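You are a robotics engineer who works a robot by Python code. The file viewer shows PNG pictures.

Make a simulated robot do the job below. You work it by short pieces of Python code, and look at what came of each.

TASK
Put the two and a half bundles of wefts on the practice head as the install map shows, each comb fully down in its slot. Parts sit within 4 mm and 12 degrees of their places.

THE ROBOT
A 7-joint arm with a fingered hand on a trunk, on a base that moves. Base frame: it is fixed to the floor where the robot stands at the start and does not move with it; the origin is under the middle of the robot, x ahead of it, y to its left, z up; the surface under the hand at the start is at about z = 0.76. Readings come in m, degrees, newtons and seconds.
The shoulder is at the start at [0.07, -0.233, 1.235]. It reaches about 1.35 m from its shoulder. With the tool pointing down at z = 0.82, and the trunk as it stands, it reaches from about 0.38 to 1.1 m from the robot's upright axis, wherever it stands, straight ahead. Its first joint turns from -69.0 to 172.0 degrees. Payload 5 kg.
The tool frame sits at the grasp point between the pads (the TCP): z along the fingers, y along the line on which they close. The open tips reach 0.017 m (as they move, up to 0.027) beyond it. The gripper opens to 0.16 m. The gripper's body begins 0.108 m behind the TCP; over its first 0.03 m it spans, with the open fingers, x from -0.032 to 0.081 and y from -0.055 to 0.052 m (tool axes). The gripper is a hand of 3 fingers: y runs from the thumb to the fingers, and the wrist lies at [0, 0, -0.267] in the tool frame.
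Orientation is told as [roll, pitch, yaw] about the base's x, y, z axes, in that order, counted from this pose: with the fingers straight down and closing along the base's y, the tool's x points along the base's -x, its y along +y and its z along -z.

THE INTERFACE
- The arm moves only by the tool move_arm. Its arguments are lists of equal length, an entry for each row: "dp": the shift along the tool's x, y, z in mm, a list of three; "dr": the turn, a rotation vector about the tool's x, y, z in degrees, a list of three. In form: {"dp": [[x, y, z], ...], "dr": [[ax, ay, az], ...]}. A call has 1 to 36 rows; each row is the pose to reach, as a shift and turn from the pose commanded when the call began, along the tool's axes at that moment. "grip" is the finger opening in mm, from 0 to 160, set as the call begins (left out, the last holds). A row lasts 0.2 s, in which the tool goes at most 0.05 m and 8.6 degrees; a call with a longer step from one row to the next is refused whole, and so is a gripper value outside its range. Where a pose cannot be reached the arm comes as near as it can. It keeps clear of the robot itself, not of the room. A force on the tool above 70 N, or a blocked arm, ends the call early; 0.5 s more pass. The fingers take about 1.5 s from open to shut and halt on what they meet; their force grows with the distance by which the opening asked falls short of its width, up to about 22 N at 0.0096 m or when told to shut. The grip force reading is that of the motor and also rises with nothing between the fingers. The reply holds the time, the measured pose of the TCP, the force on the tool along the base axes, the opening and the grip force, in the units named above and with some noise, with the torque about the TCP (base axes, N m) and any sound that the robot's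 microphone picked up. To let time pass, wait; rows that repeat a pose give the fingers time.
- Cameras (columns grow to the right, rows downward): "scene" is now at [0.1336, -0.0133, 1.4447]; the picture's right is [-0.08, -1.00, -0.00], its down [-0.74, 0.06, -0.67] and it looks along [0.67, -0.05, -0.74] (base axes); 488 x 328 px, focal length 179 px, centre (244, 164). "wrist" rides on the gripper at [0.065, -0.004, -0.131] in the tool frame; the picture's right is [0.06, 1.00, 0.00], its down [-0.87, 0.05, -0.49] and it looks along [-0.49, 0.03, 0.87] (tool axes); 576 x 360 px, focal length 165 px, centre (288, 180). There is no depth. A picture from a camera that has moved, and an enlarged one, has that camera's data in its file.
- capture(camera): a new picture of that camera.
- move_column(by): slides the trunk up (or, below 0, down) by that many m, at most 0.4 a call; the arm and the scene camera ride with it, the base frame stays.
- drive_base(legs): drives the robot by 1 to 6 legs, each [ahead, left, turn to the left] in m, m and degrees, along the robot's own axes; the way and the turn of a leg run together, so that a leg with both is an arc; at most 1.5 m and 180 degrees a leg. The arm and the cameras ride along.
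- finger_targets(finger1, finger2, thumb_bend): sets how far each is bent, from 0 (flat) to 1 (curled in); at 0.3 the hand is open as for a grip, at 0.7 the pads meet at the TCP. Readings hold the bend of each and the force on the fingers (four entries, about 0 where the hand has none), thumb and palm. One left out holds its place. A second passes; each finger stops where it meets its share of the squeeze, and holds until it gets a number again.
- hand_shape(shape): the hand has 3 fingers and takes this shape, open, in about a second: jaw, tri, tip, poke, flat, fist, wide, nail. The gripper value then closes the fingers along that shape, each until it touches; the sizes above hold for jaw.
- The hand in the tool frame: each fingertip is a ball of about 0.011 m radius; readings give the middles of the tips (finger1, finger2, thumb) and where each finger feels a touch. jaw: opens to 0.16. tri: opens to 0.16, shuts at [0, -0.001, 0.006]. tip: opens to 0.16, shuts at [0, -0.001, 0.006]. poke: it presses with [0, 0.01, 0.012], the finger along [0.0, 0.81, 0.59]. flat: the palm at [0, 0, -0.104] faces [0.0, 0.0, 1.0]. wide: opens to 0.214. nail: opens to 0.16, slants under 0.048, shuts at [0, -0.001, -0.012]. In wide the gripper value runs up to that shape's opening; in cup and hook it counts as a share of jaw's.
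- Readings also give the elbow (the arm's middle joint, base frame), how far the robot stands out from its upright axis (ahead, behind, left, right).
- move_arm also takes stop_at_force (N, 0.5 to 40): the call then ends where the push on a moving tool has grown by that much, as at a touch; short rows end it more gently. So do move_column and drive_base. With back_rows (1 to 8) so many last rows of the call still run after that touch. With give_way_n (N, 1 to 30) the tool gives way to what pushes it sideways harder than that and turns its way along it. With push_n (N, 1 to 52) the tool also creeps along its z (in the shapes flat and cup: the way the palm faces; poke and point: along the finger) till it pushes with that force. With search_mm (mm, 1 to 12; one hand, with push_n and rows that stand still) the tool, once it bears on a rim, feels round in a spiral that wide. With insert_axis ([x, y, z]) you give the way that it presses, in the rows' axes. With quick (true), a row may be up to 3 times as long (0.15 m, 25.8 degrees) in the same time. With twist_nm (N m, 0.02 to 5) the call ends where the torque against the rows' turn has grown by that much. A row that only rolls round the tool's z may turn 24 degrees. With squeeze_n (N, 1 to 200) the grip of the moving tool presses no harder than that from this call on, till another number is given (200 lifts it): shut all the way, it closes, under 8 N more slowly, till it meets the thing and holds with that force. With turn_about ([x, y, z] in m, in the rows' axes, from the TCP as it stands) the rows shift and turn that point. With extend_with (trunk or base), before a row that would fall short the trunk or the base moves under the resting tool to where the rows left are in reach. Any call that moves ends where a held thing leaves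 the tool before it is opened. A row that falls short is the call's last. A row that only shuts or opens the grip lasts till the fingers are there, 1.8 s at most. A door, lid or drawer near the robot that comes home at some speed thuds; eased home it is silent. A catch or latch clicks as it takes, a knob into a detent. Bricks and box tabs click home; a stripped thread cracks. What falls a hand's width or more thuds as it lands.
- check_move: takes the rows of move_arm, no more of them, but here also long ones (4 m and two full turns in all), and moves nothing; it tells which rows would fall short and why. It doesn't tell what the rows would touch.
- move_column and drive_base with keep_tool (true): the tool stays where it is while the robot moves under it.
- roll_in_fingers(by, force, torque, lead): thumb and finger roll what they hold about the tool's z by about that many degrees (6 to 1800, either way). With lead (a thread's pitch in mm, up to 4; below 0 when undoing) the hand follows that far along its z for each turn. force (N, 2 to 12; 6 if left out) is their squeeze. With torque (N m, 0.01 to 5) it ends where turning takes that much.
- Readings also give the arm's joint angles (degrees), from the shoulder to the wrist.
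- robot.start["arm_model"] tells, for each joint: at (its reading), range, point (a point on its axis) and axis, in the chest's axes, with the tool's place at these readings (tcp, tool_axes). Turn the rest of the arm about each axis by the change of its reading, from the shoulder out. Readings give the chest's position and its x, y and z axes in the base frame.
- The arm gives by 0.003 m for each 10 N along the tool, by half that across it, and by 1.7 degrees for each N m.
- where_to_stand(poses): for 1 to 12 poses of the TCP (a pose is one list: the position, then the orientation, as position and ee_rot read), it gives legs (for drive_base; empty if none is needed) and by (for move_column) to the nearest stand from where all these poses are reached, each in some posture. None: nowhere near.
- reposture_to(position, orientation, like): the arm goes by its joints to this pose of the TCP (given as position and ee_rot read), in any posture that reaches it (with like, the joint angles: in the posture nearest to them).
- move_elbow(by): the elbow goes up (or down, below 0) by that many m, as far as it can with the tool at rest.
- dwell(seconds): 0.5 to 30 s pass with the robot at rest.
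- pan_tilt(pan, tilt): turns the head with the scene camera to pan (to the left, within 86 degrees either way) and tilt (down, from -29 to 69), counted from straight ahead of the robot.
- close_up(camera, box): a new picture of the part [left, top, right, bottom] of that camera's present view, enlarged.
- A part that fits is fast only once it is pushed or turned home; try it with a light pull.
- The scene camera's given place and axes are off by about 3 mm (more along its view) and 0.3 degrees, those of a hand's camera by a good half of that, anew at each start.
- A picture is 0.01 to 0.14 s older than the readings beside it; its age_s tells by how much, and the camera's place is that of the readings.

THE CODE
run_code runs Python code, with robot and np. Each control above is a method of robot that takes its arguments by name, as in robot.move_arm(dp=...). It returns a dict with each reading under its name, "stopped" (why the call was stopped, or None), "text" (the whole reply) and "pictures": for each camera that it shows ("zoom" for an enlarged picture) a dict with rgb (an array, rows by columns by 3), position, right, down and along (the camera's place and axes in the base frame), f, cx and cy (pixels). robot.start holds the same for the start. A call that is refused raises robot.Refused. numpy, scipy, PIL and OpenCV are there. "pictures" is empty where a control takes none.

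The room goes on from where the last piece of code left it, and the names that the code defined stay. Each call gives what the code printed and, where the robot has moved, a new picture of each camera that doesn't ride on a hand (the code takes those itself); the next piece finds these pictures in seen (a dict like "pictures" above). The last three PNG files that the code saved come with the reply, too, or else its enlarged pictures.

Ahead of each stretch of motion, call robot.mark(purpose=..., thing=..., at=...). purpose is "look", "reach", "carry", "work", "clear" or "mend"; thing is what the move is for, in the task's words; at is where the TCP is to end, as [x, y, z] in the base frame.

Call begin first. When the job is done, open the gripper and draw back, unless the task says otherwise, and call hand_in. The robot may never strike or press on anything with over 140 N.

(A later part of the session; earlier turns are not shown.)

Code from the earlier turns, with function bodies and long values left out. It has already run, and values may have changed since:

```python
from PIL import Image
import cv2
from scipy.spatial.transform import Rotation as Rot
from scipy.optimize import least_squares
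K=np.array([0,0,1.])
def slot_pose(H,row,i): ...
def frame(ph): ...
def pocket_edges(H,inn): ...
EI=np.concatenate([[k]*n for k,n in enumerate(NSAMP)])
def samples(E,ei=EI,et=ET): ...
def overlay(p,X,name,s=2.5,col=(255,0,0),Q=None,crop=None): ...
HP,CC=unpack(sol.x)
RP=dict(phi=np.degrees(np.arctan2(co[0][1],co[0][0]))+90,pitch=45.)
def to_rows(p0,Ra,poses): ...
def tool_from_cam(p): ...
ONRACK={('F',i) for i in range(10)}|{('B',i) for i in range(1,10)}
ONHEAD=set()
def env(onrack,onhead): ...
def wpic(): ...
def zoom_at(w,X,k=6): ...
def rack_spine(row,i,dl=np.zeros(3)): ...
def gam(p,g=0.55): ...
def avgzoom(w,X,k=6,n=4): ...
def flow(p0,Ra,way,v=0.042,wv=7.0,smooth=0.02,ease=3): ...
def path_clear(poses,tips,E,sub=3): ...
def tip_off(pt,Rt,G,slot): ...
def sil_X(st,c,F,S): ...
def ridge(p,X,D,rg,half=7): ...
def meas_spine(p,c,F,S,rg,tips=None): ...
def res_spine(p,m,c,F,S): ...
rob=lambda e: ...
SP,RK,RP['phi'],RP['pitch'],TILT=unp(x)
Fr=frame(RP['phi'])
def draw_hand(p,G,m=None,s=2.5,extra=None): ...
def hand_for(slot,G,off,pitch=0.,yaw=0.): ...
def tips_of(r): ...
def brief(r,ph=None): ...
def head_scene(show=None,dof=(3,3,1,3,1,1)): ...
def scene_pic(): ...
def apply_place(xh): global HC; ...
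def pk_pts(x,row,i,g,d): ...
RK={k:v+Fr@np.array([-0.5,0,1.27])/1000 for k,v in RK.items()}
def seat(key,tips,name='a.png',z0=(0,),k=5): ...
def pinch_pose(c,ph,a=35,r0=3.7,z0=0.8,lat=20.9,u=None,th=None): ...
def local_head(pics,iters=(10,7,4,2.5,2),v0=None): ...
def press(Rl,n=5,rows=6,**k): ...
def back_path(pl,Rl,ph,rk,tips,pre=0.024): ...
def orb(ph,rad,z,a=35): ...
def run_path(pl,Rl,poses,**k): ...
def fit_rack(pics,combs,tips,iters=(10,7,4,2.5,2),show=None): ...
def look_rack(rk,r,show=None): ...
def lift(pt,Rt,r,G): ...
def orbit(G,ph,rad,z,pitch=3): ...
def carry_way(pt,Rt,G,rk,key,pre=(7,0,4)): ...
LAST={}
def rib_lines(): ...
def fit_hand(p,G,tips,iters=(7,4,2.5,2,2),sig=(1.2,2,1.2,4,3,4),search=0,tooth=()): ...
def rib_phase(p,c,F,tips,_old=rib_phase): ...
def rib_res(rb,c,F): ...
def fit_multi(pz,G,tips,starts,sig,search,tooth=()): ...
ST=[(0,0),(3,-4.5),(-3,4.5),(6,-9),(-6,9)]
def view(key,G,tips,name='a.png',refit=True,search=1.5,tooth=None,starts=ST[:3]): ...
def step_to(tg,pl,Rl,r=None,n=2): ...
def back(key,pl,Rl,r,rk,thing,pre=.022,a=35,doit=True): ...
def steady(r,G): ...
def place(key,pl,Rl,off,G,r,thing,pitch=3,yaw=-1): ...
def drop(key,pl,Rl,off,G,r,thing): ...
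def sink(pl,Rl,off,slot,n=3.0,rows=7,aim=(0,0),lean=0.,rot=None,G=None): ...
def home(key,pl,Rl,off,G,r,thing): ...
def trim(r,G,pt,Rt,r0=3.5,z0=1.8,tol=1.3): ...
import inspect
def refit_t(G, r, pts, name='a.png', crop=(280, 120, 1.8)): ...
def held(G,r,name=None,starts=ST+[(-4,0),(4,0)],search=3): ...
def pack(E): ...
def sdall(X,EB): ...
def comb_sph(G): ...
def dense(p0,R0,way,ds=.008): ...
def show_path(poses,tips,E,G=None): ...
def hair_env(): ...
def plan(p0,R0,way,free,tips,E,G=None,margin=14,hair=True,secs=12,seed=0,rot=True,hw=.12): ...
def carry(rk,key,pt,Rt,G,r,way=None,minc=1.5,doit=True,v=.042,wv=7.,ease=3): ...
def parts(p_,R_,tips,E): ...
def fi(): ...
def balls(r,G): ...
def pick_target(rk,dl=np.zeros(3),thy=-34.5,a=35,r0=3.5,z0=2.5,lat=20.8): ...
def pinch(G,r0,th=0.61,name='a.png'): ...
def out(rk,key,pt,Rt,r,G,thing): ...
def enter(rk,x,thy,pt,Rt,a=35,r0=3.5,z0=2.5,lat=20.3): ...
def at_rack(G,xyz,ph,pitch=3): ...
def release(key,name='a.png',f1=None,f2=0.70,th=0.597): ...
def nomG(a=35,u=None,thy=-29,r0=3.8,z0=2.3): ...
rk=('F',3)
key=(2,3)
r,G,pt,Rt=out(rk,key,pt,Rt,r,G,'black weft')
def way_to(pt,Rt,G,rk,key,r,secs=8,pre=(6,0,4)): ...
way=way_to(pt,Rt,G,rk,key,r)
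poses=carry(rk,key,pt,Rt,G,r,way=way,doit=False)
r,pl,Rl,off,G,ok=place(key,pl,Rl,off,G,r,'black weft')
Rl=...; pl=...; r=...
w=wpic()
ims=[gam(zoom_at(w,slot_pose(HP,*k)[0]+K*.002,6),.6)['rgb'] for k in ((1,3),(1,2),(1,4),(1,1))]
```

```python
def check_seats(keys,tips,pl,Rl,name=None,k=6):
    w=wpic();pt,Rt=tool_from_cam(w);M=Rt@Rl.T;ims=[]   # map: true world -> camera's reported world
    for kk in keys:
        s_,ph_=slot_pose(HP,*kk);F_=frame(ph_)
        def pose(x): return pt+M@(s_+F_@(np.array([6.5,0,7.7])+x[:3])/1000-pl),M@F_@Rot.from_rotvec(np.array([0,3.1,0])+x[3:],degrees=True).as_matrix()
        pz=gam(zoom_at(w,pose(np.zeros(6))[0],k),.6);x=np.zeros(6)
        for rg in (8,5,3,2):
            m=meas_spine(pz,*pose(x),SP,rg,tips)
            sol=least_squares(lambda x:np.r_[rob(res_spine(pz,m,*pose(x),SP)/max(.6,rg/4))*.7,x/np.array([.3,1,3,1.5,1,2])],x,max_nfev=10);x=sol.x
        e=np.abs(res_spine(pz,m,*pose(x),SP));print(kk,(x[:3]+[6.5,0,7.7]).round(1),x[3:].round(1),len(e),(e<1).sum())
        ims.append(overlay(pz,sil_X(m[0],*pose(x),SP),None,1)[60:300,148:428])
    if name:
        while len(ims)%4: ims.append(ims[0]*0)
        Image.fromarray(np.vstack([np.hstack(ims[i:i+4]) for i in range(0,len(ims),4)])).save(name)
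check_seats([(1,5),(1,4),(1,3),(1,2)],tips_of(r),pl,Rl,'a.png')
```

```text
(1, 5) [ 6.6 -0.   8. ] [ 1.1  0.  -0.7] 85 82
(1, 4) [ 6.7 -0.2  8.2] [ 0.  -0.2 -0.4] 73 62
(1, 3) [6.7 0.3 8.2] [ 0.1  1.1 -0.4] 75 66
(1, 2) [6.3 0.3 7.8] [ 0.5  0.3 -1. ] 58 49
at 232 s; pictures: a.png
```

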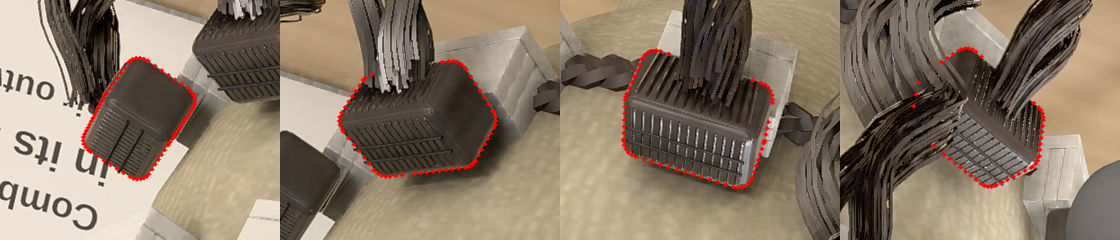

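```python
def back(key,pl,Rl,r,rk,thing,pre=.022,a=35,doit=True,secs=6,lat=None):
    slot=slot_pose(HP,*key);ph=slot[1];Fs=frame(ph);z=slot[0][2];pg,R=pick_target(rk,a=a);ap=Fr@np.array([np.sin(np.radians(a)),0,np.cos(np.radians(a))]);pp=pg+ap*pre
    ff=r['finger forces'];l=(.0012 if ff[4]>.5 else -.0008 if ff[1]>.5 else .0003) if lat is None else lat
    E=env(ONRACK,ONHEAD);p1=pl+Fs@np.array([.0025,l,.001]);way=[(pl+Fs@np.array([.012,l,.005]),Rl),(pl+Fs@np.array([.032,l,.02]),Rl)];free=[]
    def add(p): free.append(len(way));way.append(p)
    zp=(pp[2]-RK['F'][2])*1000;Gn=nomG(a);zz=max((z-RK['F'][2])*1000+30,zp+20)
    if ph>240: add(orb(228,.15,z+.04))
    if ph>205: add(orb(195,.16,z+.04))
    if ph<140: add(at_rack(Gn,(-25 if rk[0]=='F' else -55,30,zz),(ph+196)/2))
    if rk[1]>4: add((pick_target((rk[0],2))[0]+Fr@np.array([.045,0,.045]),R))
    way+=[(pp+Fr@np.array([.018,.016,.024]),R),(pp,R)]
    if free: way=way[:1]+plan(*way[0],way[1:],[i-1 for i in free],tips_of(r),E,None,secs=secs,margin=18)
    poses=[(p1,Rl)]+flow(p1,Rl,way,v=.045)
    cl=path_clear(poses[2:],tips_of(r),E);ck=robot.check_move(**to_rows(pl,Rl,poses))['text'];print(' back',len(poses),cl,ck.split('\n')[0][:200])
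    if not doit: return poses
    assert cl[0][0]>1.0 and ck.startswith('every')
    robot.mark(purpose='reach',thing=thing,at=pg.round(4).tolist())
    r=run_path(pl,Rl,poses);brief(r,RP['phi']);return r
rk=('F',2)
r=back(key,pl,Rl,r,rk,'gold weft');print(r['fingertips'])
x,thy,(pt,Rt)=look_rack(rk,r,show='a.png')
```

```text
back 11 ((6.5, 'thumb', 'spineF2'), 8) every row is in reach
ok 235.0 F [0.1 1.  0.5] ff 0.1 0.0 0.0 bend [0.55, 0.69, 0.61] q [  90   39 -121  130  -34  -42    8] [] 
[[0.0153, 0.0408, 0.0064], [-0.015, 0.0128, 0.0067], [0.0006, -0.0297, 0.0045]]
 rack [ 1.07  0.87  1.83  0.9  -0.29 -0.57] 325 0.42 thumb [-30.7   2.8]
at 235 s; pictures: scene, a.png
```

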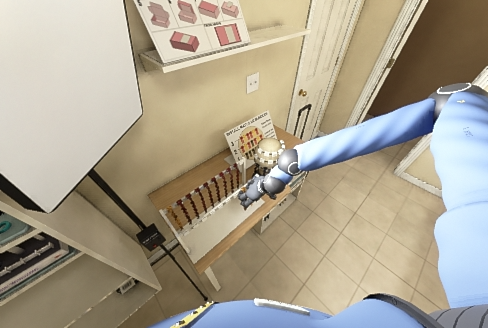

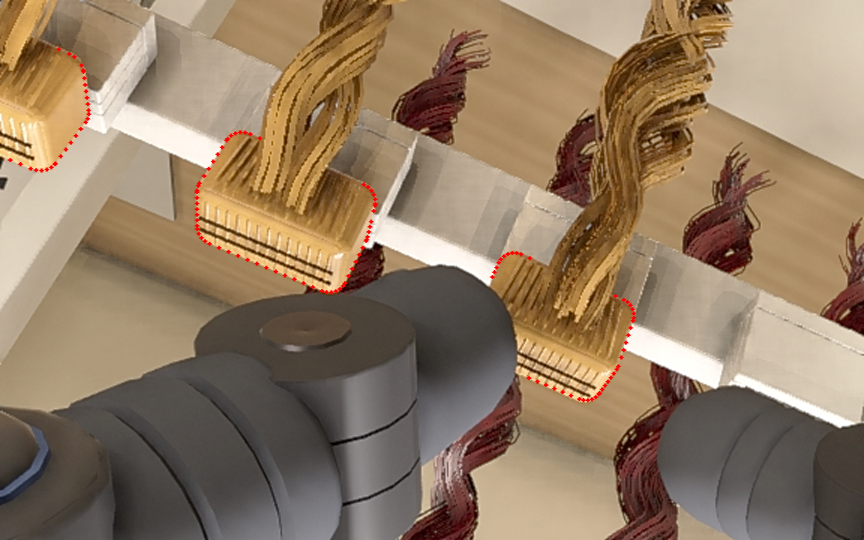

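```python
r,G,pt,Rt=enter(rk,x,thy,pt,Rt,r0=3.0,z0=2.0,lat=20.3)
```

```text
ok 236.4 F [2.1 1.3 4. ] ff 0.0 0.0 6.6 bend [0.55, 0.69, 0.61] q [  88   38 -121  127  -32  -42    6] [] 
 held 48.8 0.53 [0.2, 0.19] [-10.  -11.1  10.5] rot [ 1.9 -5.  -1.1] balls [ 5.9 21.3  2.2] [  5.8 -24.    0.7]
at 236 s; pictures: scene, a.png
```

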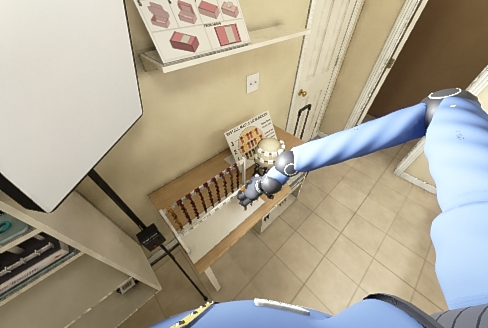

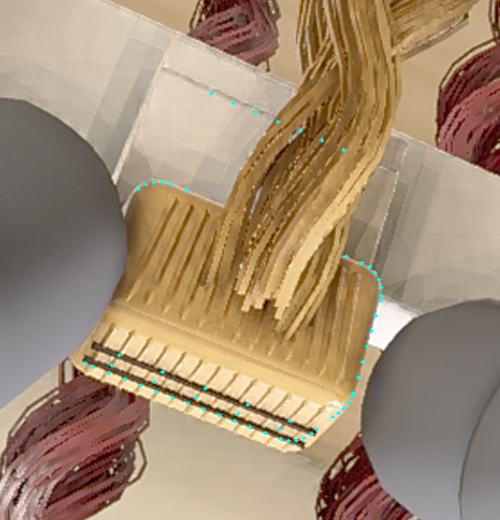

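```python
print(SP)
w=wpic();pt,Rt=tool_from_cam(w);pz0=avgzoom(w,pt+Rt@G[0]-K*.012,6,n=3)
Image.fromarray(np.asarray(pz0['rgb']).astype('uint8')[140:350,160:420]).resize((1040,840),Image.BICUBIC).save('a.png')
```

```text
{'t': np.float64(14.383546704028886), 'w': np.float64(23.82082931263801), 'h': np.float64(14.711113475122609), 'rr': np.float64(2.7782428679930007), 'e': 6.5, 'z': 7.73, 'te': np.float64(1.5014546436638263), 't0': np.float64(-0.5694462213775656)}
at 236 s; pictures: a.png
```

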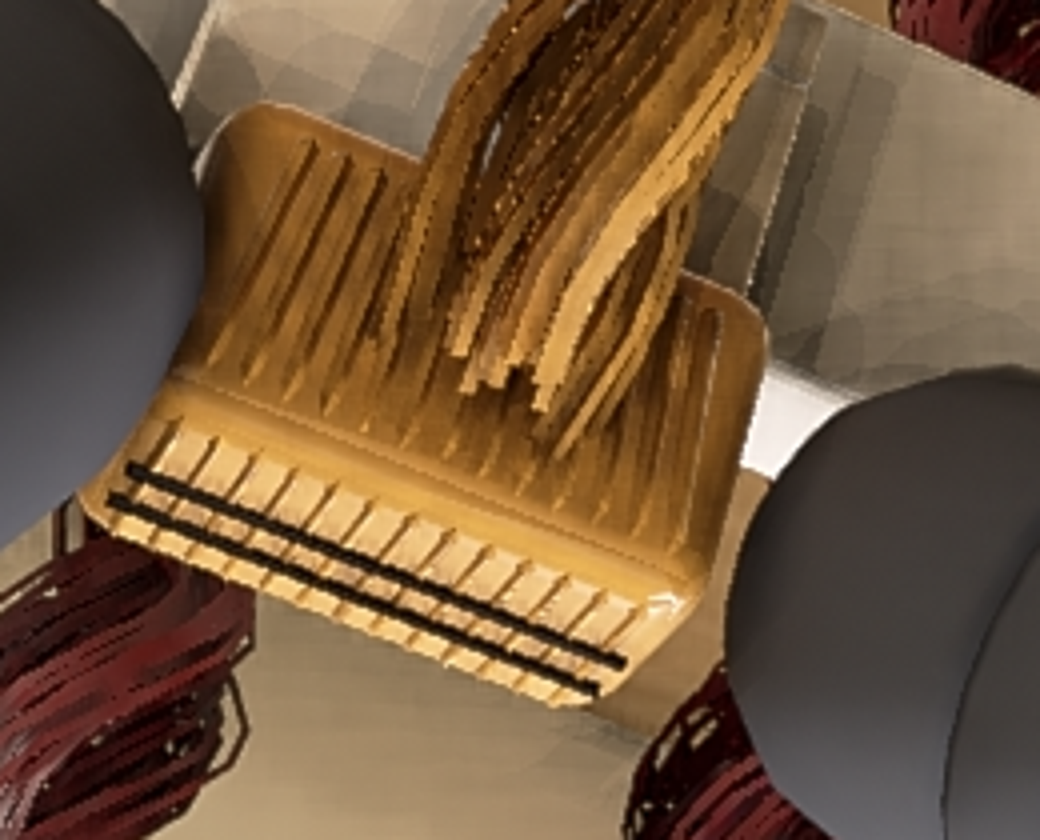

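```python
COL='gold'
def gam(p,g=0.55):
    q=dict(p);q.pop('_g',None);q.pop('raw',None)
    if COL=='gold': g=max(g,.85)
    q['rgb']=(255*(np.asarray(p['rgb'])/255.)**g).astype(np.uint8)
    if COL=='gold':
        raw=dict(q);q['raw']=raw;q['rgb']=cv2.morphologyEx(raw['rgb'],cv2.MORPH_CLOSE,cv2.getStructuringElement(cv2.MORPH_ELLIPSE,(7,7)))
    return q
if '_ridge0' not in globals(): _ridge0=ridge;_rib0=rib_phase;_draw0=draw_hand
def ridge(p,*a,**k): return _ridge0(p.get('raw',p),*a,**k)
def rib_phase(p,*a,**k): return _rib0(p.get('raw',p),*a,**k)
def draw_hand(p,*a,**k): return _draw0(p.get('raw',p),*a,**k)
c0,F0=rack_spine(*rk,x[:3]+[0,x[3],0]);G,pt,Rt=held((Rt.T@(c0-pt),Rt.T@F0),r,'a.png',starts=[(0,0),(3,0),(-3,0)])
```

```text
held 57.0 0.18 [0.2, 0.2] [-10.  -11.2   9.4] rot [ 1.6  2.6 -1.1] balls [ 5.  21.1  2.2] [  5.2 -24.1   0.4]
at 236 s; pictures: a.png
```

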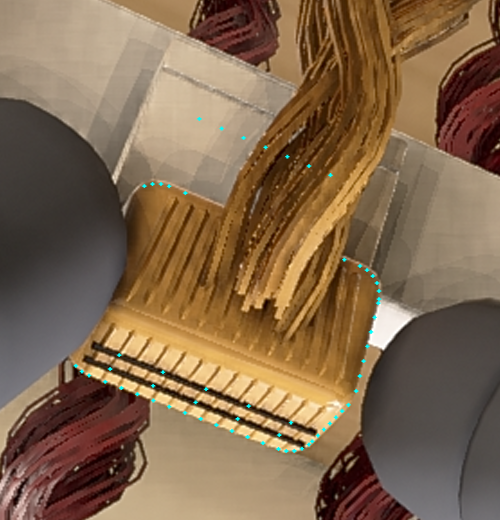

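```python
r,G,pt,Rt=pinch(G,r,0.61)
key=(2,5); slot=slot_pose(HP,*key); Fs=frame(slot[1])
b=np.array(balls(r,G));assert (np.abs(b[:,0]-1)<5.2).all() and (np.abs(b[:,2]-1)<4.5).all() and r['finger forces'][1]>6
r,G,pt,Rt=out(rk,key,pt,Rt,r,G,'gold weft')
```

```text
ok 237.7 F [ 1.4 -0.5  2.8] ff 0.1 8.6 12.3 bend [0.55, 0.72, 0.6] q [  88   38 -121  127  -32  -42    6] [] 
 held 50.2 0.22 [0.23, 0.23] [-10.2 -12.4   8.7] rot [-0.5  2.1 -0.9] balls [ 5.  21.2  3.1] [  5.4 -21.7   1.5]
ok 239.1 F [ 1.1 -0.1 -0.2] ff 0.0 8.4 8.4 bend [0.55, 0.72, 0.6] q [  91   39 -121  129  -34  -41    9] [] 
 held 46.2 0.2 [0.18, 0.17] [-10.2 -12.8   8.1] rot [-2.6  2.2  0.6] balls [ 5.3 20.7  3.3] [  4.7 -19.8   2. ]
[[0.0153, 0.0408, 0.0064], [-0.015, 0.0064, 0.0028], [0.0003, -0.0311, 0.0037]]
at 239 s; pictures: scene, a.png
```

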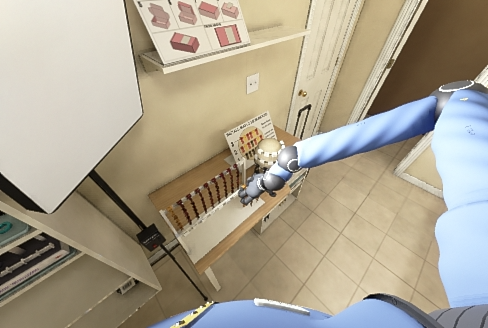

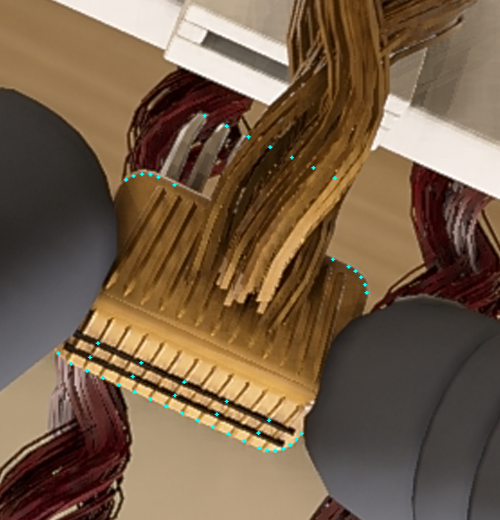

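```python
way=way_to(pt,Rt,G,rk,key,r)
poses=carry(rk,key,pt,Rt,G,r,way=way,doit=False);show_path(poses,tips_of(r),env(ONRACK,ONHEAD),G)
r=carry(rk,key,pt,Rt,G,r,way=way,minc=6)
pl,Rl,off,G=view(key,G,tips_of(r))
```

```text
plan 213 599 -> 534
 carry 14 ((13.4, 'thumb', 'spine2.3'), 7) every row is in reach
   [ 20. -84.  39.] rad 282 (16.9, 'comb', 'rpF2')
   [ 33. -70.  43.] rad 273 (13.2, 'comb', 'spineF1')
   [ 39. -38.  47.] rad 247 (19.0, 'comb', 'spineF1')
   [44. -0. 51.] rad 215 (24.4, 'comb', 'spineF0')
   [48. 38. 55.] rad 187 (36.2, 'comb', 'spineF0')
   [53. 76. 59.] rad 162 (43.4, 'thumb', 'spine2.3')
   [ 57. 114.  63.] rad 144 (19.3, 'thumb', 'spine2.3')
   [ 60. 151.  67.] rad 132 (13.4, 'thumb', 'spine2.3')
   [ 57. 188.  71.] rad 125 (18.4, 'comb', 'spine2.3')
   [ 53. 225.  76.] rad 127 (23.4, 'comb', 'pocket2.4')
   [ 43. 253.  79.] rad 130 (28.0, 'comb', 'pocket2.5')
   [ 27. 265.  81.] rad 125 (23.4, 'comb', 'pocket2.5')
   [ 10. 260.  78.] rad 109 (8.2, 'comb', 'pocket2.5')
   [  4. 257.  77.] rad 102 (3.8, 'comb', 'pocket2.5')
 carry 14 ((13.4, 'thumb', 'spine2.3'), 7) every row is in reach
ok 244.3 F [-0.1 -1.2 -0.3] ff 0.1 8.5 8.5 bend [0.55, 0.72, 0.6] q [  99   49 -124   86  -34   31  -61] [] 
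 tip [ 4.04 -0.04  3.16] rot [-0.3  3.3 -0.2] | slip [-0.1  0.1 -0. ] [ 0.2  0.4 -0.3] sc 47 rb [0.18, 0.18] | v [ 0.2 -1.7 -0.4] (397, 0.29)
at 245 s; pictures: scene, a.png
```

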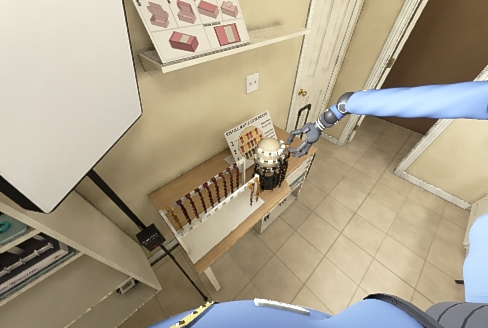

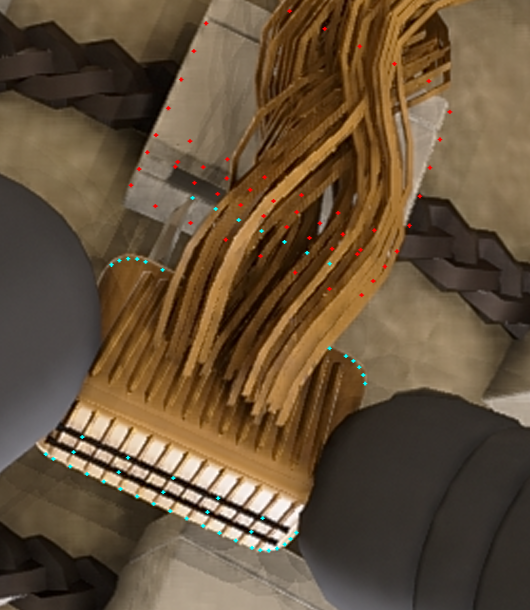

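```python
r,pl,Rl,off,G,ok=place(key,pl,Rl,off,G,r,'gold weft');print(ok)
```

```text
ok 246.2 F [-0.1  0.1  0.1] ff 0.0 8.5 8.6 bend [0.55, 0.72, 0.6] q [  98   49 -123   86  -34   29  -60] [] 
 tip [-0.52  0.7   1.14] rot [ 0.2  3.1 -1.8] | slip [-0.1  0.  -0. ] [ 0.1  0.2 -0.6] sc 46 rb [0.2, 0.2] | v [-0.1 -1.5 -0.2] (375, 0.28)
ok 248.0 F [-0.   0.1  0. ] ff 0.1 8.4 8.4 bend [0.55, 0.72, 0.6] q [  98   49 -123   86  -34   29  -61] [] 
 tip [ 0.25  0.05 -5.44] rot [-0.   4.4 -1.4] | slip [0.1 0.1 0.3] [-0.3  1.3  0.3] sc 43 rb [0.17, 0.21] | v [ 0.1 -1.   0.3] (417, 0.28)
ok 250.8 F [0.9 0.1 2.4] ff 0.0 9.9 9.0 bend [0.55, 0.72, 0.6] q [  98   47 -124   85  -36   28  -62] [] 
 tip [ -0.53  -0.06 -15.34] rot [-0.1  2.   0.5] | slip [-0.4  0.1  0.4] [-0.2  0.8  0.3] sc 44 rb [0.22, 0.23] | v [-0.5 -1.3 -0.4] (338, 0.3)
 centre [6.3  0.02 8.44]
True
at 251 s; pictures: scene, a.png
```

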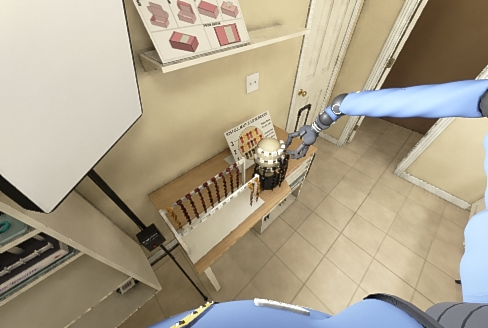

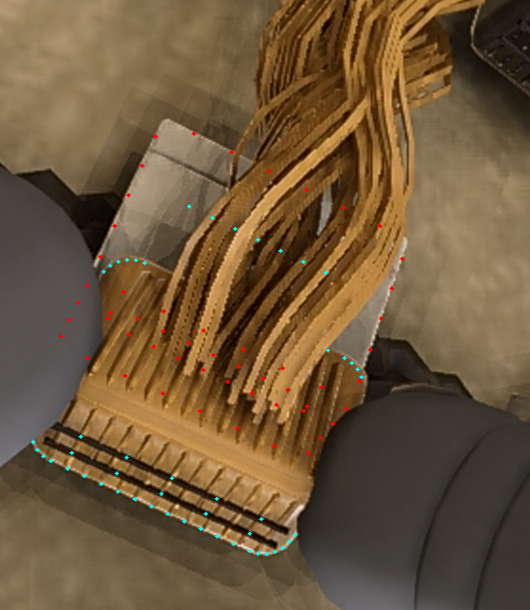

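```python
r,pl,Rl,cs=release(key,'a.png',f2=0.70,th=0.585);print(r['fingertips'])
check_seats([(2,5),(1,5),(1,4)],tips_of(r),pl,Rl,'b.png')
```

```text
ok 253.4 F [ 0.3 -0.2  0.7] ff 0.0 0.0 0.0 bend [0.55, 0.7, 0.58] q [  98   47 -124   85  -36   28  -62] [] 
 spine centre [6.82 0.29 8.32] rot [-1.2  4.   0.5] v [-1.04 -1.    0.91] (331, 0.31) 0.23
[[0.0153, 0.0408, 0.0064], [-0.0151, 0.011, 0.0062], [0.0003, -0.0353, 0.0055]]
(2, 5) [6.9 0.3 8.4] [-0.9  0.6 -0.1] 65 53
(1, 5) [6.7 0.1 7.7] [-1.8  0.7  0.2] 70 61
(1, 4) [ 6.7 -0.   8. ] [0.2 1.4 0.4] 65 49
at 253 s; pictures: scene, a.png, b.png
```

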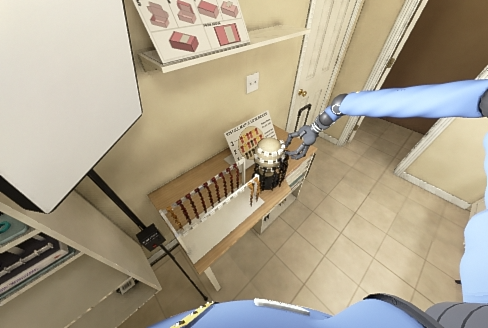

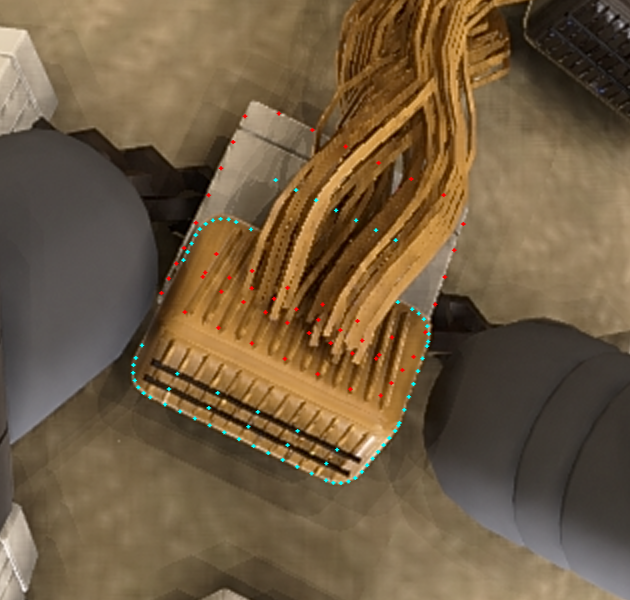

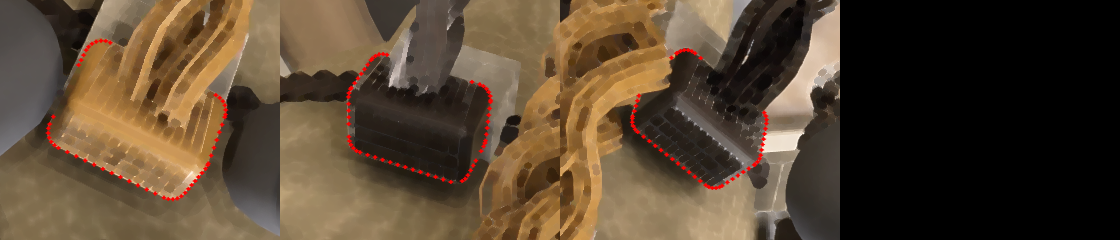

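```python
rk=('B',9)
poses=back(key,pl,Rl,r,rk,'gold weft',doit=False,secs=12);show_path(poses,tips_of(r),env(ONRACK,ONHEAD))
print(robot.check_move(**to_rows(pl,Rl,poses))['text'])
pg,R=pick_target(rk);print(pg,parts(pg,R,tips_of(r),env(ONRACK,ONHEAD)))
```

```text
plan 152 1169 -> 1095
 back 23 ((6.6, 'thumb', 'spineB9'), 20) every row is in reach
   [  3. 252.  54.] rad 98 (0.2, 'thumb', 'spine2.5')
   [  9. 257.  58.] rad 106 (1.3, 'thumb', 'spine2.5')
   [ 21. 268.  70.] rad 122 (15.0, 'thumb', 'spine2.5')
   [ 31. 255.  81.] rad 121 (18.8, 'thumb', 'spine2.5')
   [ 40. 232.  90.] rad 117 (22.2, 'thumb', 'spine2.5')
   [ 45. 202.  94.] rad 114 (18.0, 'thumb', 'pocket3.4')
   [ 49. 172.  98.] rad 117 (18.3, 'thumb', 'pocket3.3')
   [ 49. 138. 101.] rad 126 (22.3, 'thumb', 'pocket3.3')
   [ 39.  96. 101.] rad 138 (28.7, 'thumb', 'pocket3.2')
   [ 29.  54. 102.] rad 162 (47.7, 'thumb', 'pocket3.1')
   [ 19.  12. 102.] rad 192 (73.8, 'f1', 'spineF0')
   [  8. -30. 103.] rad 227 (67.8, 'f1', 'spineF1')
   [ -2. -72. 103.] rad 264 (77.2, 'f1', 'spineF1')
   [ -12. -114.  103.] rad 303 (77.1, 'f1', 'rpF3')
   [ -21. -156.  104.] rad 343 (73.2, 'thumb', 'spineB3')
   [ -30. -199.  103.] rad 385 (65.6, 'thumb', 'spineB4')
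   [ -39. -241.  103.] rad 426 (58.3, 'thumb', 'spineB5')
   [ -48. -284.  103.] rad 469 (51.6, 'thumb', 'spineB6')
   [ -57. -327.  103.] rad 511 (45.5, 'thumb', 'spineB6')
   [ -66. -369.  103.] rad 553 (38.8, 'thumb', 'spineB7')
   [ -75. -404.   99.] rad 588 (29.6, 'thumb', 'spineB8')
   [ -86. -416.   85.] rad 601 (13.0, 'thumb', 'spineB8')
   [ -91. -420.   79.] rad 605 (6.6, 'thumb', 'spineB9')
every row is in reach
fingertips at the last pose, as now bent (base frame): [[0.417, 0.313, 1.028], [0.452, 0.306, 1.05], [0.467, 0.259, 1.054]]
[0.4562 0.29   1.032 ] {'thumb': (-1.9, 'spineB9'), 'f1': (35.4, 'spineB9'), 'f2': (4.6, 'spineB9'), 'body': (104.4, 'spineB9'), 'cam': (124.3, 'rpF9')}
at 253 s; pictures: scene
```

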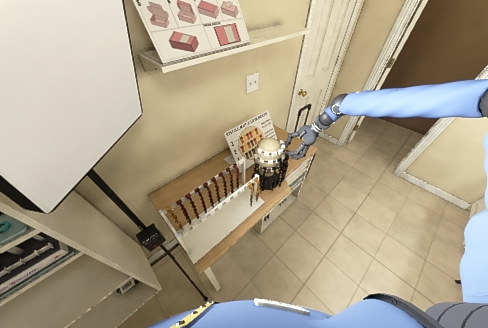

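```python
src=inspect.getsource(back).replace('margin=18','margin=27');exec(src);SRC={'back':src}
r=back(key,pl,Rl,r,rk,'gold weft',secs=14);print(r['fingertips'])
x,thy,(pt,Rt)=look_rack(rk,r,show='a.png')
```

```text
plan 181 1822 -> 1758
 back 23 ((6.6, 'thumb', 'spineB9'), 20) every row is in reach
ok 259.0 F [-0.1  0.5  0.1] ff 0.1 0.1 0.0 bend [0.55, 0.7, 0.58] q [  96   -8 -113  123  -67  -43   66] [] 
[[0.0153, 0.0408, 0.0064], [-0.0151, 0.011, 0.0062], [0.0003, -0.0353, 0.0055]]
 rack [ 1.02  1.27 -0.15  0.08  0.08 -0.03 -0.07] 359 0.34 thumb [-36.8   2.6]
at 259 s; pictures: scene, a.png
```

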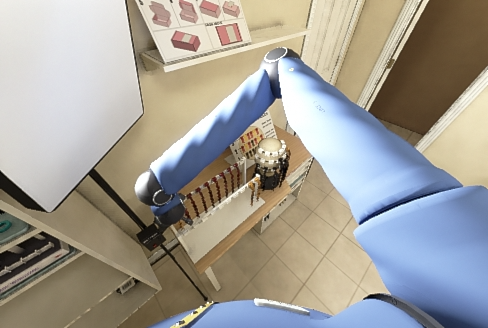

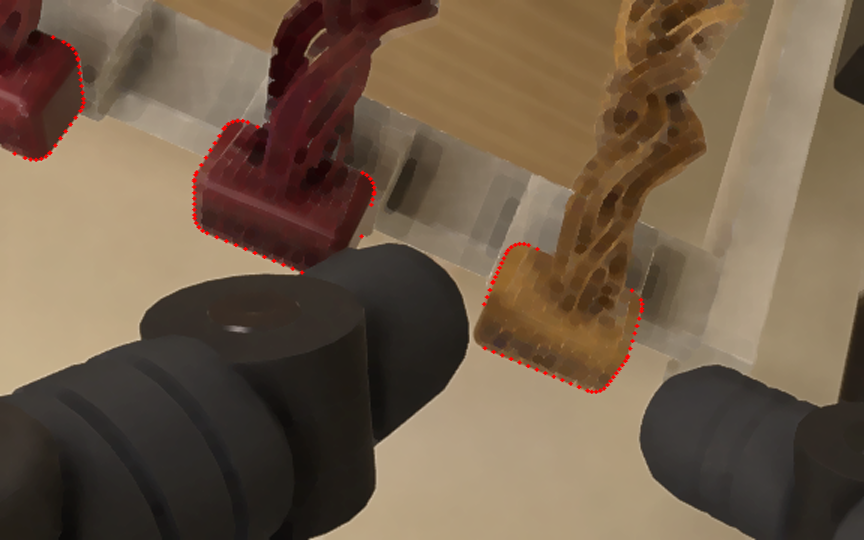

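```python
r,G,pt,Rt=enter(rk,x,thy,pt,Rt,r0=2.8,z0=2.0,lat=20.8)
```

```text
ok 260.7 F [1.  5.3 1.9] ff 0.0 0.0 6.2 bend [0.55, 0.7, 0.58] q [  94   -8 -114  120  -65  -44   63] [] 
 held 62.4 0.23 [-0.07, -0.0] [ -8.3 -16.2   6.4] rot [ 1.5 -0.4 -2.9] balls [ 0.1 21.4  0.4] [  4.3 -27.6  -1.6]
at 261 s; pictures: scene, a.png
```

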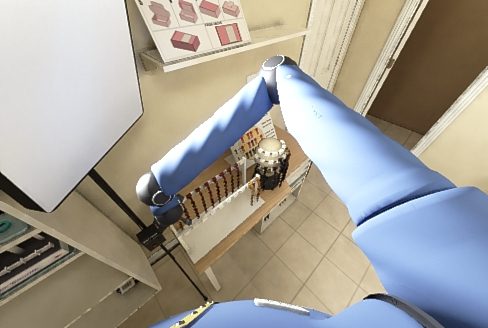

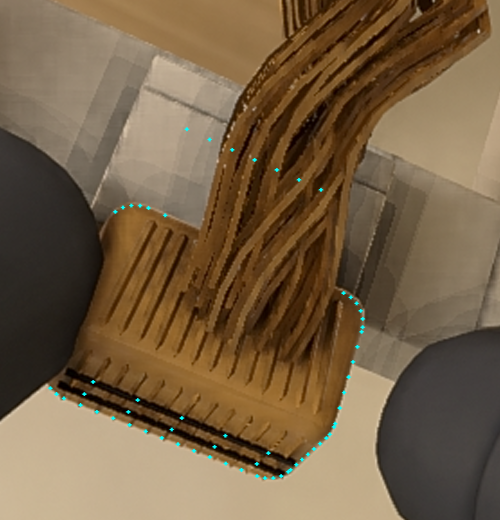

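```python
r,G,pt,Rt=pinch(G,r,0.605)
key=(2,1); slot=slot_pose(HP,*key); Fs=frame(slot[1])
b=np.array(balls(r,G));assert (np.abs(b[:,0]-1)<5.2).all() and (np.abs(b[:,2]-1)<4.5).all() and r['finger forces'][1]>6
r,G,pt,Rt=out(rk,key,pt,Rt,r,G,'gold weft')
```

```text
ok 261.9 F [1.  5.4 2.7] ff 0.0 12.3 20.7 bend [0.55, 0.73, 0.6] q [  94   -8 -114  120  -65  -44   64] [] 
 held 47.9 0.15 [-0.01, -0.01] [ -7.8 -14.9   5.5] rot [ 0.1 -0.9 -1.9] balls [ 0.6 20.   0.5] [  2.8 -19.7   1.9]
ok 263.4 F [0. 0. 0.] ff 0.1 15.1 15.2 bend [0.55, 0.72, 0.61] q [  96   -8 -112  122  -67  -42   66] [] 
 held 44.0 0.24 [-0.0, 0.03] [ -7.2 -12.1   5.4] rot [ 3.5 -2.  -6.5] balls [-1.4 19.1 -1. ] [  3.3 -20.    3.1]
[[0.0153, 0.0408, 0.0064], [-0.015, 0.0067, 0.003], [0.0004, -0.0297, 0.005]]
at 264 s; pictures: scene, a.png
```

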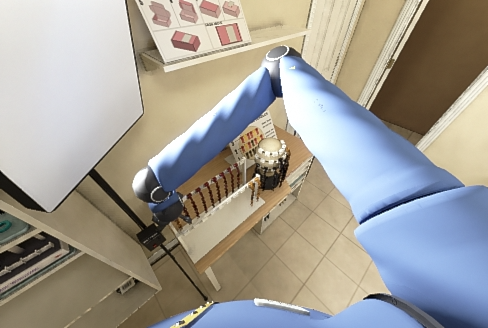

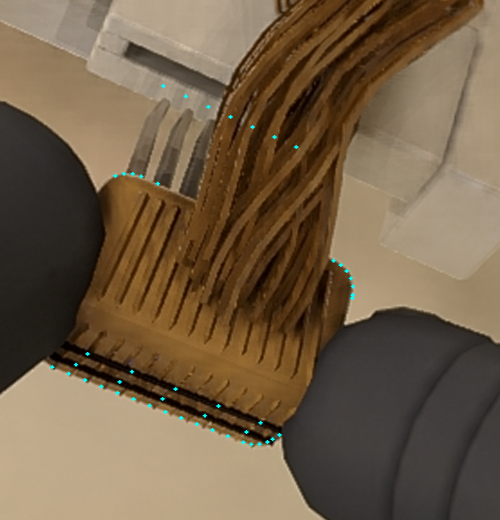

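```python
G=refit_t(G,r,[(0,165,100),(1,189,111)])
E=env(ONRACK,ONHEAD);tp=tips_of(r)
for o,pi in (((6,0,4),3),((0,0,2),3),((0,0,-16.3),1)):
    print(o,pi,parts(*hand_for(slot,G,o,pi,-1),tp,E))
src=inspect.getsource(way_to).replace('secs=secs)','secs=secs,margin=20,hw=.2)');exec(src);SRC['way_to']=src
way=way_to(pt,Rt,G,rk,key,r,secs=20)
poses=carry(rk,key,pt,Rt,G,r,way=way,doit=False);show_path(poses,tips_of(r),env(ONRACK,ONHEAD),G)
```

```text
refit 36.7 0.38 [-0.24, 0.24] [ -8.  -12.1   6.7] [ 2.5  0.2 -3.7] [array([ 1. , 19.5,  0. ]), array([  3.6, -19.8,   3.5])]
(6, 0, 4) 3 {'thumb': (13.6, 'pocket3.1'), 'f1': (25.8, 'rpB0'), 'f2': (15.0, 'pocket3.0'), 'body': (87.4, 'spineB1'), 'cam': (109.3, 'spineF1')}
(0, 0, 2) 3 {'thumb': (7.7, 'pocket3.1'), 'f1': (25.4, 'rpB0'), 'f2': (9.1, 'pocket3.0'), 'body': (85.2, 'spineB1'), 'cam': (107.2, 'spineF1')}
(0, 0, -16.3) 1 {'thumb': (0.5, 'pocket2.1'), 'f1': (21.5, 'rpB0'), 'f2': (3.4, 'pocket2.1'), 'body': (73.8, 'spineB1'), 'cam': (94.2, 'spineF1')}
 plan 380 2189 -> 1331
 carry 16 ((13.3, 'thumb', 'pocket3.1'), 15) every row is in reach
   [ -89. -412.   93.] rad 596 (16.3, 'comb', 'rpB9')
   [ -76. -398.  106.] rad 583 (20.5, 'comb', 'spineB8')
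   [ -69. -367.  113.] rad 551 (26.7, 'comb', 'spineB8')
   [ -69. -325.  113.] rad 509 (26.4, 'comb', 'spineB7')
   [ -69. -283.  112.] rad 467 (26.2, 'comb', 'spineB6')
   [ -68. -242.  112.] rad 426 (26.1, 'comb', 'spineB5')
   [ -68. -200.  112.] rad 384 (26.6, 'comb', 'spineB4')
   [ -68. -158.  112.] rad 342 (27.7, 'comb', 'spineB3')
   [ -67. -117.  112.] rad 301 (26.4, 'f1', 'spineB4')
   [-67. -75. 112.] rad 260 (22.9, 'f1', 'spineB3')
   [-66. -34. 111.] rad 218 (19.8, 'f1', 'spineB2')
   [-53.   3. 103.] rad 182 (21.4, 'f1', 'spineB1')
   [-33.  37.  91.] rad 151 (35.1, 'f1', 'spineB1')
   [-24.  66.  81.] rad 126 (25.0, 'comb', 'pocket2.1')
   [-35.  80.  78.] rad 109 (8.5, 'comb', 'pocket2.1')
   [-40.  86.  77.] rad 102 (3.8, 'comb', 'pocket2.1')
at 265 s; pictures: scene, a.png
```

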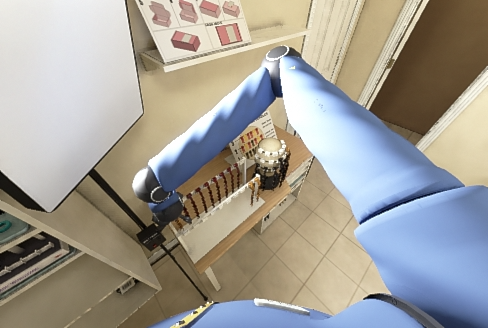

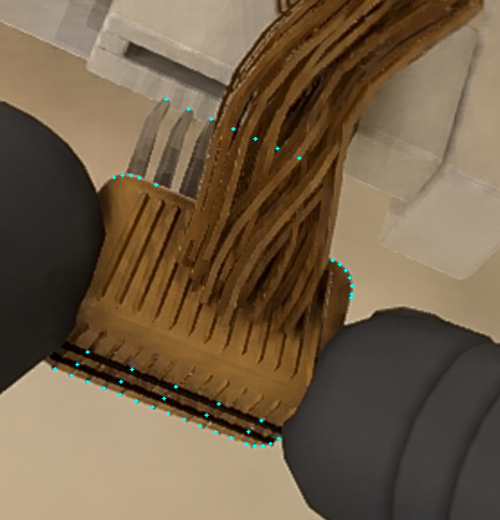

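```python
src=SRC['way_to'].replace("add(orbit(G,ph-np.clip((ph-185)*.25,-6,6),","add(orbit(G,ph-np.clip((ph-(185 if rk[0]=='F' or ph>170 else 105))*.25,-6,6),");exec(src);SRC['way_to']=src
way=way_to(pt,Rt,G,rk,key,r,secs=20)
poses=carry(rk,key,pt,Rt,G,r,way=way,doit=False);show_path(poses,tips_of(r),env(ONRACK,ONHEAD),G)
r=carry(rk,key,pt,Rt,G,r,way=way,minc=6)
pl,Rl,off,G=view(key,G,tips_of(r))
```

```text
plan 390 1081 -> 975
 carry 16 ((13.3, 'thumb', 'pocket3.1'), 15) every row is in reach
   [ -88. -412.   92.] rad 597 (16.3, 'comb', 'rpB9')
   [ -75. -398.  101.] rad 582 (18.6, 'comb', 'spineB8')
   [ -72. -364.  109.] rad 548 (22.3, 'comb', 'spineB8')
   [ -69. -322.  118.] rad 507 (30.1, 'comb', 'spineB7')
   [ -67. -281.  127.] rad 466 (38.6, 'comb', 'spineB6')
   [ -64. -241.  136.] rad 425 (47.3, 'comb', 'spineB5')
   [ -61. -200.  145.] rad 384 (56.6, 'comb', 'spineB4')
   [ -59. -159.  153.] rad 344 (65.2, 'f1', 'spineB5')
   [ -56. -119.  162.] rad 303 (72.4, 'f1', 'spineB4')
   [-53. -80. 160.] rad 265 (68.9, 'f1', 'spineB3')
   [-50. -45. 139.] rad 230 (48.2, 'f1', 'spineB2')
   [-47. -10. 119.] rad 195 (29.0, 'f1', 'spineB1')
   [-44.  25.  99.] rad 160 (17.7, 'f1', 'spineB1')
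   [-42.  56.  83.] rad 130 (20.7, 'f1', 'spineB1')
   [-40.  77.  78.] rad 110 (9.7, 'comb', 'pocket2.1')
   [-40.  86.  77.] rad 102 (3.8, 'comb', 'pocket2.1')
 carry 16 ((13.3, 'thumb', 'pocket3.1'), 15) every row is in reach
ok 268.2 F [-0.5  0.1  0.6] ff 0.0 15.3 15.2 bend [0.55, 0.72, 0.61] q [ 106   12 -132  110  -71  -29  108] [] 
 tip [6.07 0.31 8.58] rot [ 0.1  2.6 -0.4] | slip [ 0.2 -0.1  0.1] [ 0.1 -0.5 -0.2] sc 50 rb [0.04, 0.06] | v [ 0.9 -0.2  2.5] (421, 0.4)
at 269 s; pictures: scene, a.png
```

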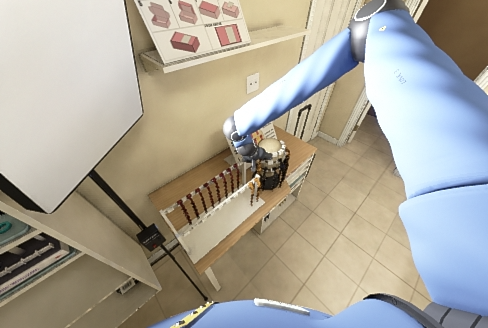

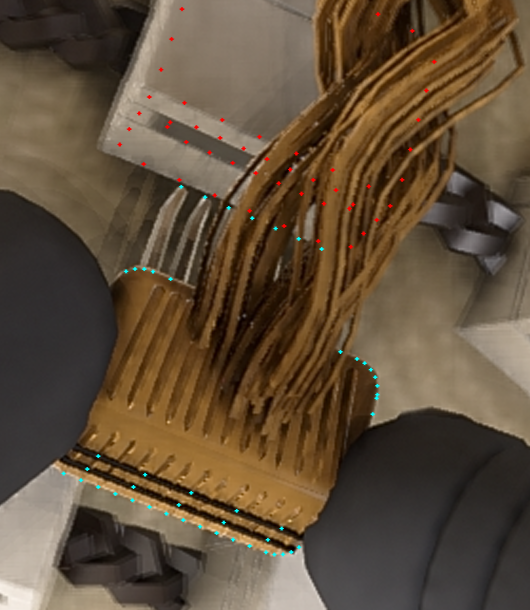

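```python
pl,Rl,off,G=view(key,G,tips_of(r))
```

```text
tip [6.89 0.2  8.78] rot [ 0.3  2.  -0.9] | slip [0.2 0.1 0.1] [ 0.3 -0.6 -0.5] sc 47 rb [0.08, 0.14] | v [2.4 0.  1.6] (436, 0.36)
at 269 s; pictures: a.png
```

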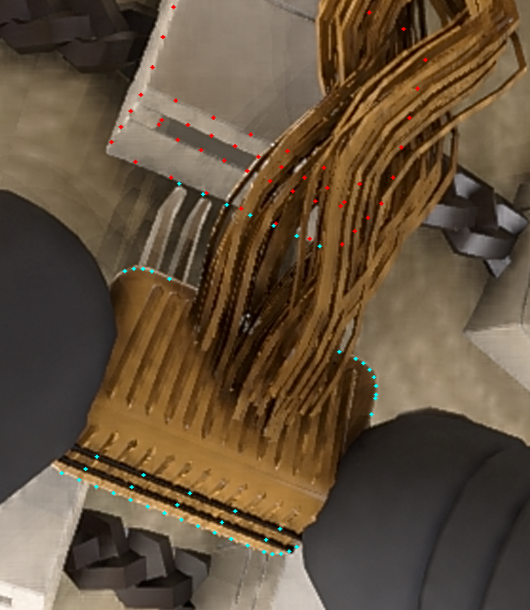

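```python
r,pl,Rl,off,G,ok=place(key,pl,Rl,off,G,r,'gold weft');print(ok)
```

```text
ok 270.6 F [ 0.  -0.1 -0.2] ff 0.0 15.2 15.2 bend [0.55, 0.72, 0.61] q [ 106   11 -132  110  -71  -30  109] [] 
 tip [ 1.65 -0.68  1.79] rot [-0.   3.8 -0.5] | slip [-0.1  0.  -0. ] [-0.1  0.6  0.4] sc 50 rb [-0.02, -0.02] | v [1.2 0.4 0.7] (343, 0.4)
ok 272.5 F [0.3 0.1 0.8] ff 0.0 12.6 12.7 bend [0.55, 0.74, 0.59] q [ 105   11 -132  109  -71  -31  108] [] 
 tip [-0.19 -1.7  -1.91] rot [-4.1  2.9  0.4] | slip [0.2 0.2 0.2] [-4.2 -1.1  0.8] sc 24 rb [-0.02, None] | v [2.2 0.3 1.6] (327, 0.43)
ON RIM
False
at 273 s; pictures: scene, a.png
```

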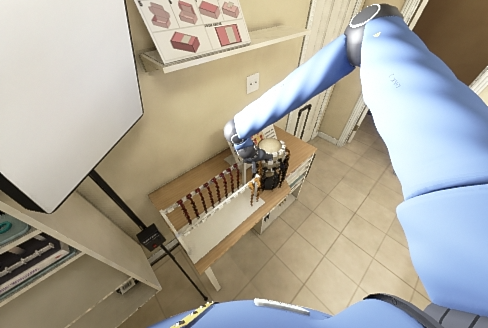

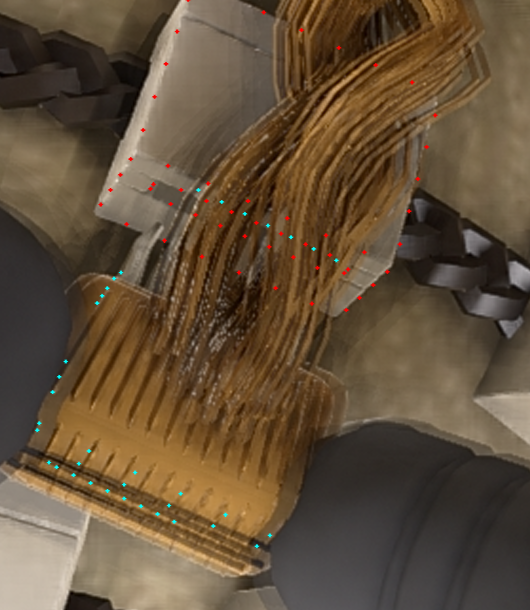

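```python
print(r['text'])
r=robot.dwell(seconds=0.5);brief(r,slot[1]);print(r['fingertips'])
w=wpic();pt,Rt=tool_from_cam(w)
Gt=(G[0]+np.array([0,-.004,-.001]),G[1])
G2,pt,Rt=held(Gt,r,'b.png',search=5)
pl,Rl,off,G2=view(key,G2,tips_of(r))
```

```text
time: 272.5
position: [0.5554, -0.2017, 1.04]
ee_rot: [-14.6, -36.8, -29.0]
wrist_force: [-0.7, 0.9, 2.9]
mean force: [-0.24, 0.16, 0.8]
ft_torque: [-0.07, 0.02, -0.04]
width: 0.0624
finger_force: 12.7
shape: fingers
bend: [0.55, 0.74, 0.59]
finger forces: [0.0, 12.6, 0.1, 0.0, 12.7, 0.0]
fingertips: [[0.0153, 0.0408, 0.0064], [-0.015, 0.0022, 0.0008], [0.0009, -0.0361, 0.0067]]
touch: [-, [-0.0125, -0.005, 0.0023], [-0.0038, -0.0278, 0.0055]]
joint angles: [105.2, 11.4, -132.2, 109.2, -71.2, -30.7, 108.5]
elbow: [0.295, -0.3069, 1.6151]
joints allow a turn about the tool's z of: [70.0, -280.0]
trunk travel left (down, up): [-0.886, 0.054]
robot x, y, heading: [-0.1303, 0.2345, -24.1]
stands out: [0.837, 0.28, 0.28, 0.407]
chest position: [-0.1268, 0.2263, 1.4946]
chest axes: [[0.9125, -0.409, -0.0047], [0.409, 0.9125, 0.0022], [0.0034, -0.0039, 1.0]]
head pan, tilt: [-1.9, 46.0]
ok 273.6 F [0.1 0.6 2.6] ff 0.0 15.5 16.0 bend [0.55, 0.72, 0.6] q [ 105   11 -132  109  -71  -31  108] [] 
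[[0.0153, 0.0408, 0.0064], [-0.0153, 0.0069, 0.0019], [0.0, -0.0312, 0.0042]]
 held 37.0 0.46 [-0.16, -0.21] [ -8.5 -13.6   5.6] rot [ -1.5  11.3 -59.1] balls [ 5.7 18.6  2.6] [ -1.4 -21.8   0.1]
 tip [-3.23 -4.21  0.46] rot [-7.5 10.  15. ] | slip [-0.3 -0.  -0.1] [0.4 2.2 0.1] sc 44 rb [-0.08, -0.07] | v [2.2 0.2 1.6] (319, 0.39)
at 274 s; pictures: scene, b.png, a.png
```

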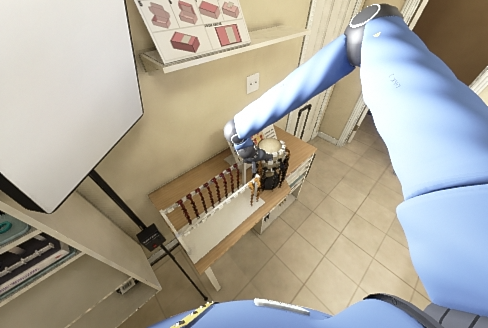

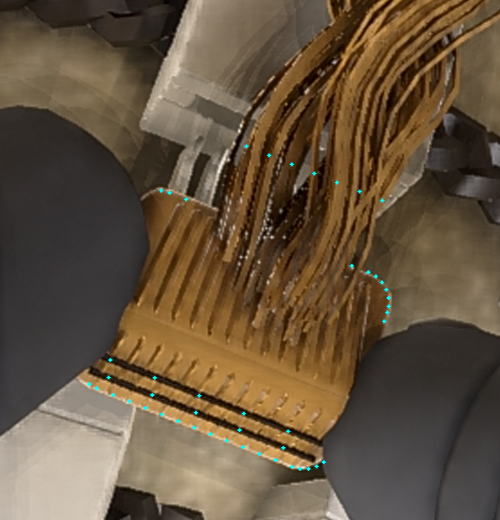

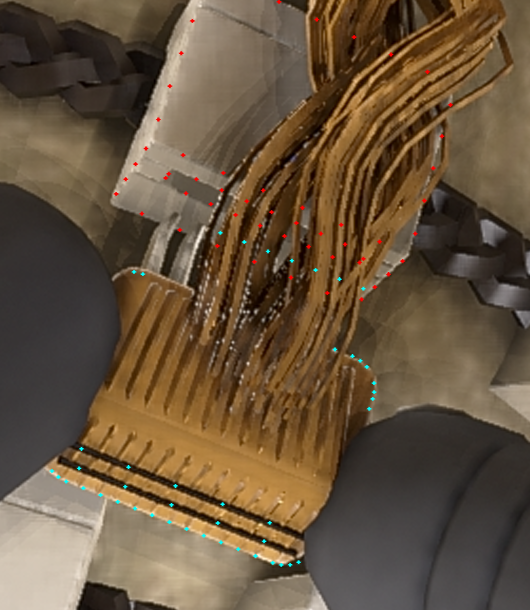

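```python
def refit_view(key,G,tips,tooth,pitches=(0,5,10),name='a.png'):
    slot=slot_pose(HP,*key);pz=LAST['pz'];pl,Rl,v,n,pt,Rt=LAST['a'];tt=[(k,np.array([(u+300+.5)/1.9-.5,(v_+50+.5)/1.9-.5])) for k,u,v_ in tooth];res=[]
    for pi in pitches:
        G_=(G[0],G[1]@Rot.from_rotvec([0,pi,0],degrees=True).as_matrix())
        sc,G1,m,e,rb=fit_multi(pz,G_,tips,ST[:3],(1,2,1,3,4,2.5),3,tt);off,rot=tip_off(pl,Rl,G1,slot)
        print('  ',pi,round(sc,1),rb,off.round(1),rot.round(1),(G1[0]*1000).round(1));res.append((sc,G1,m,off))
    sc,G1,m,off=max(res,key=lambda t:t[0])
    x,_=samples(pocket_edges(HP,HP['in%d'%key[0]]));X=x[:EI.tolist().index(11)]@frame(slot[1]).T+slot[0]
    im=draw_hand(pz,G1,m,1.9,(X-pl)@Rl@Rt.T+pt);Image.fromarray(im[50:660,300:830]).save(name);return pl,Rl,off,G1
print((G[0]*1000).round(1))
Gs=(np.array([-8.3,-13.2,6.0])/1000,G[1])
pl,Rl,off,G2=refit_view(key,Gs,tips_of(r),[(0,177,213)]);print(balls(r,G2))
```

```text
[ -7.8 -12.2   6.1]
   0 42.7 [0.03, 0.09] [-3.9  0.1  0.3] [-1.3 10.3  1.2] [ -8.7 -13.4   5.6]
   5 42.7 [0.03, 0.09] [-3.9  0.1  0.3] [-1.3 10.4  1.2] [ -8.7 -13.4   5.6]
   10 42.2 [-0.01, 0.06] [-3.7  0.2  0.4] [-1.4 10.4  1.2] [ -8.6 -13.5   5.4]
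[array([ 1.4, 19.8,  0.1]), array([  3.6, -21.2,   3. ])]
at 274 s; pictures: a.png
```

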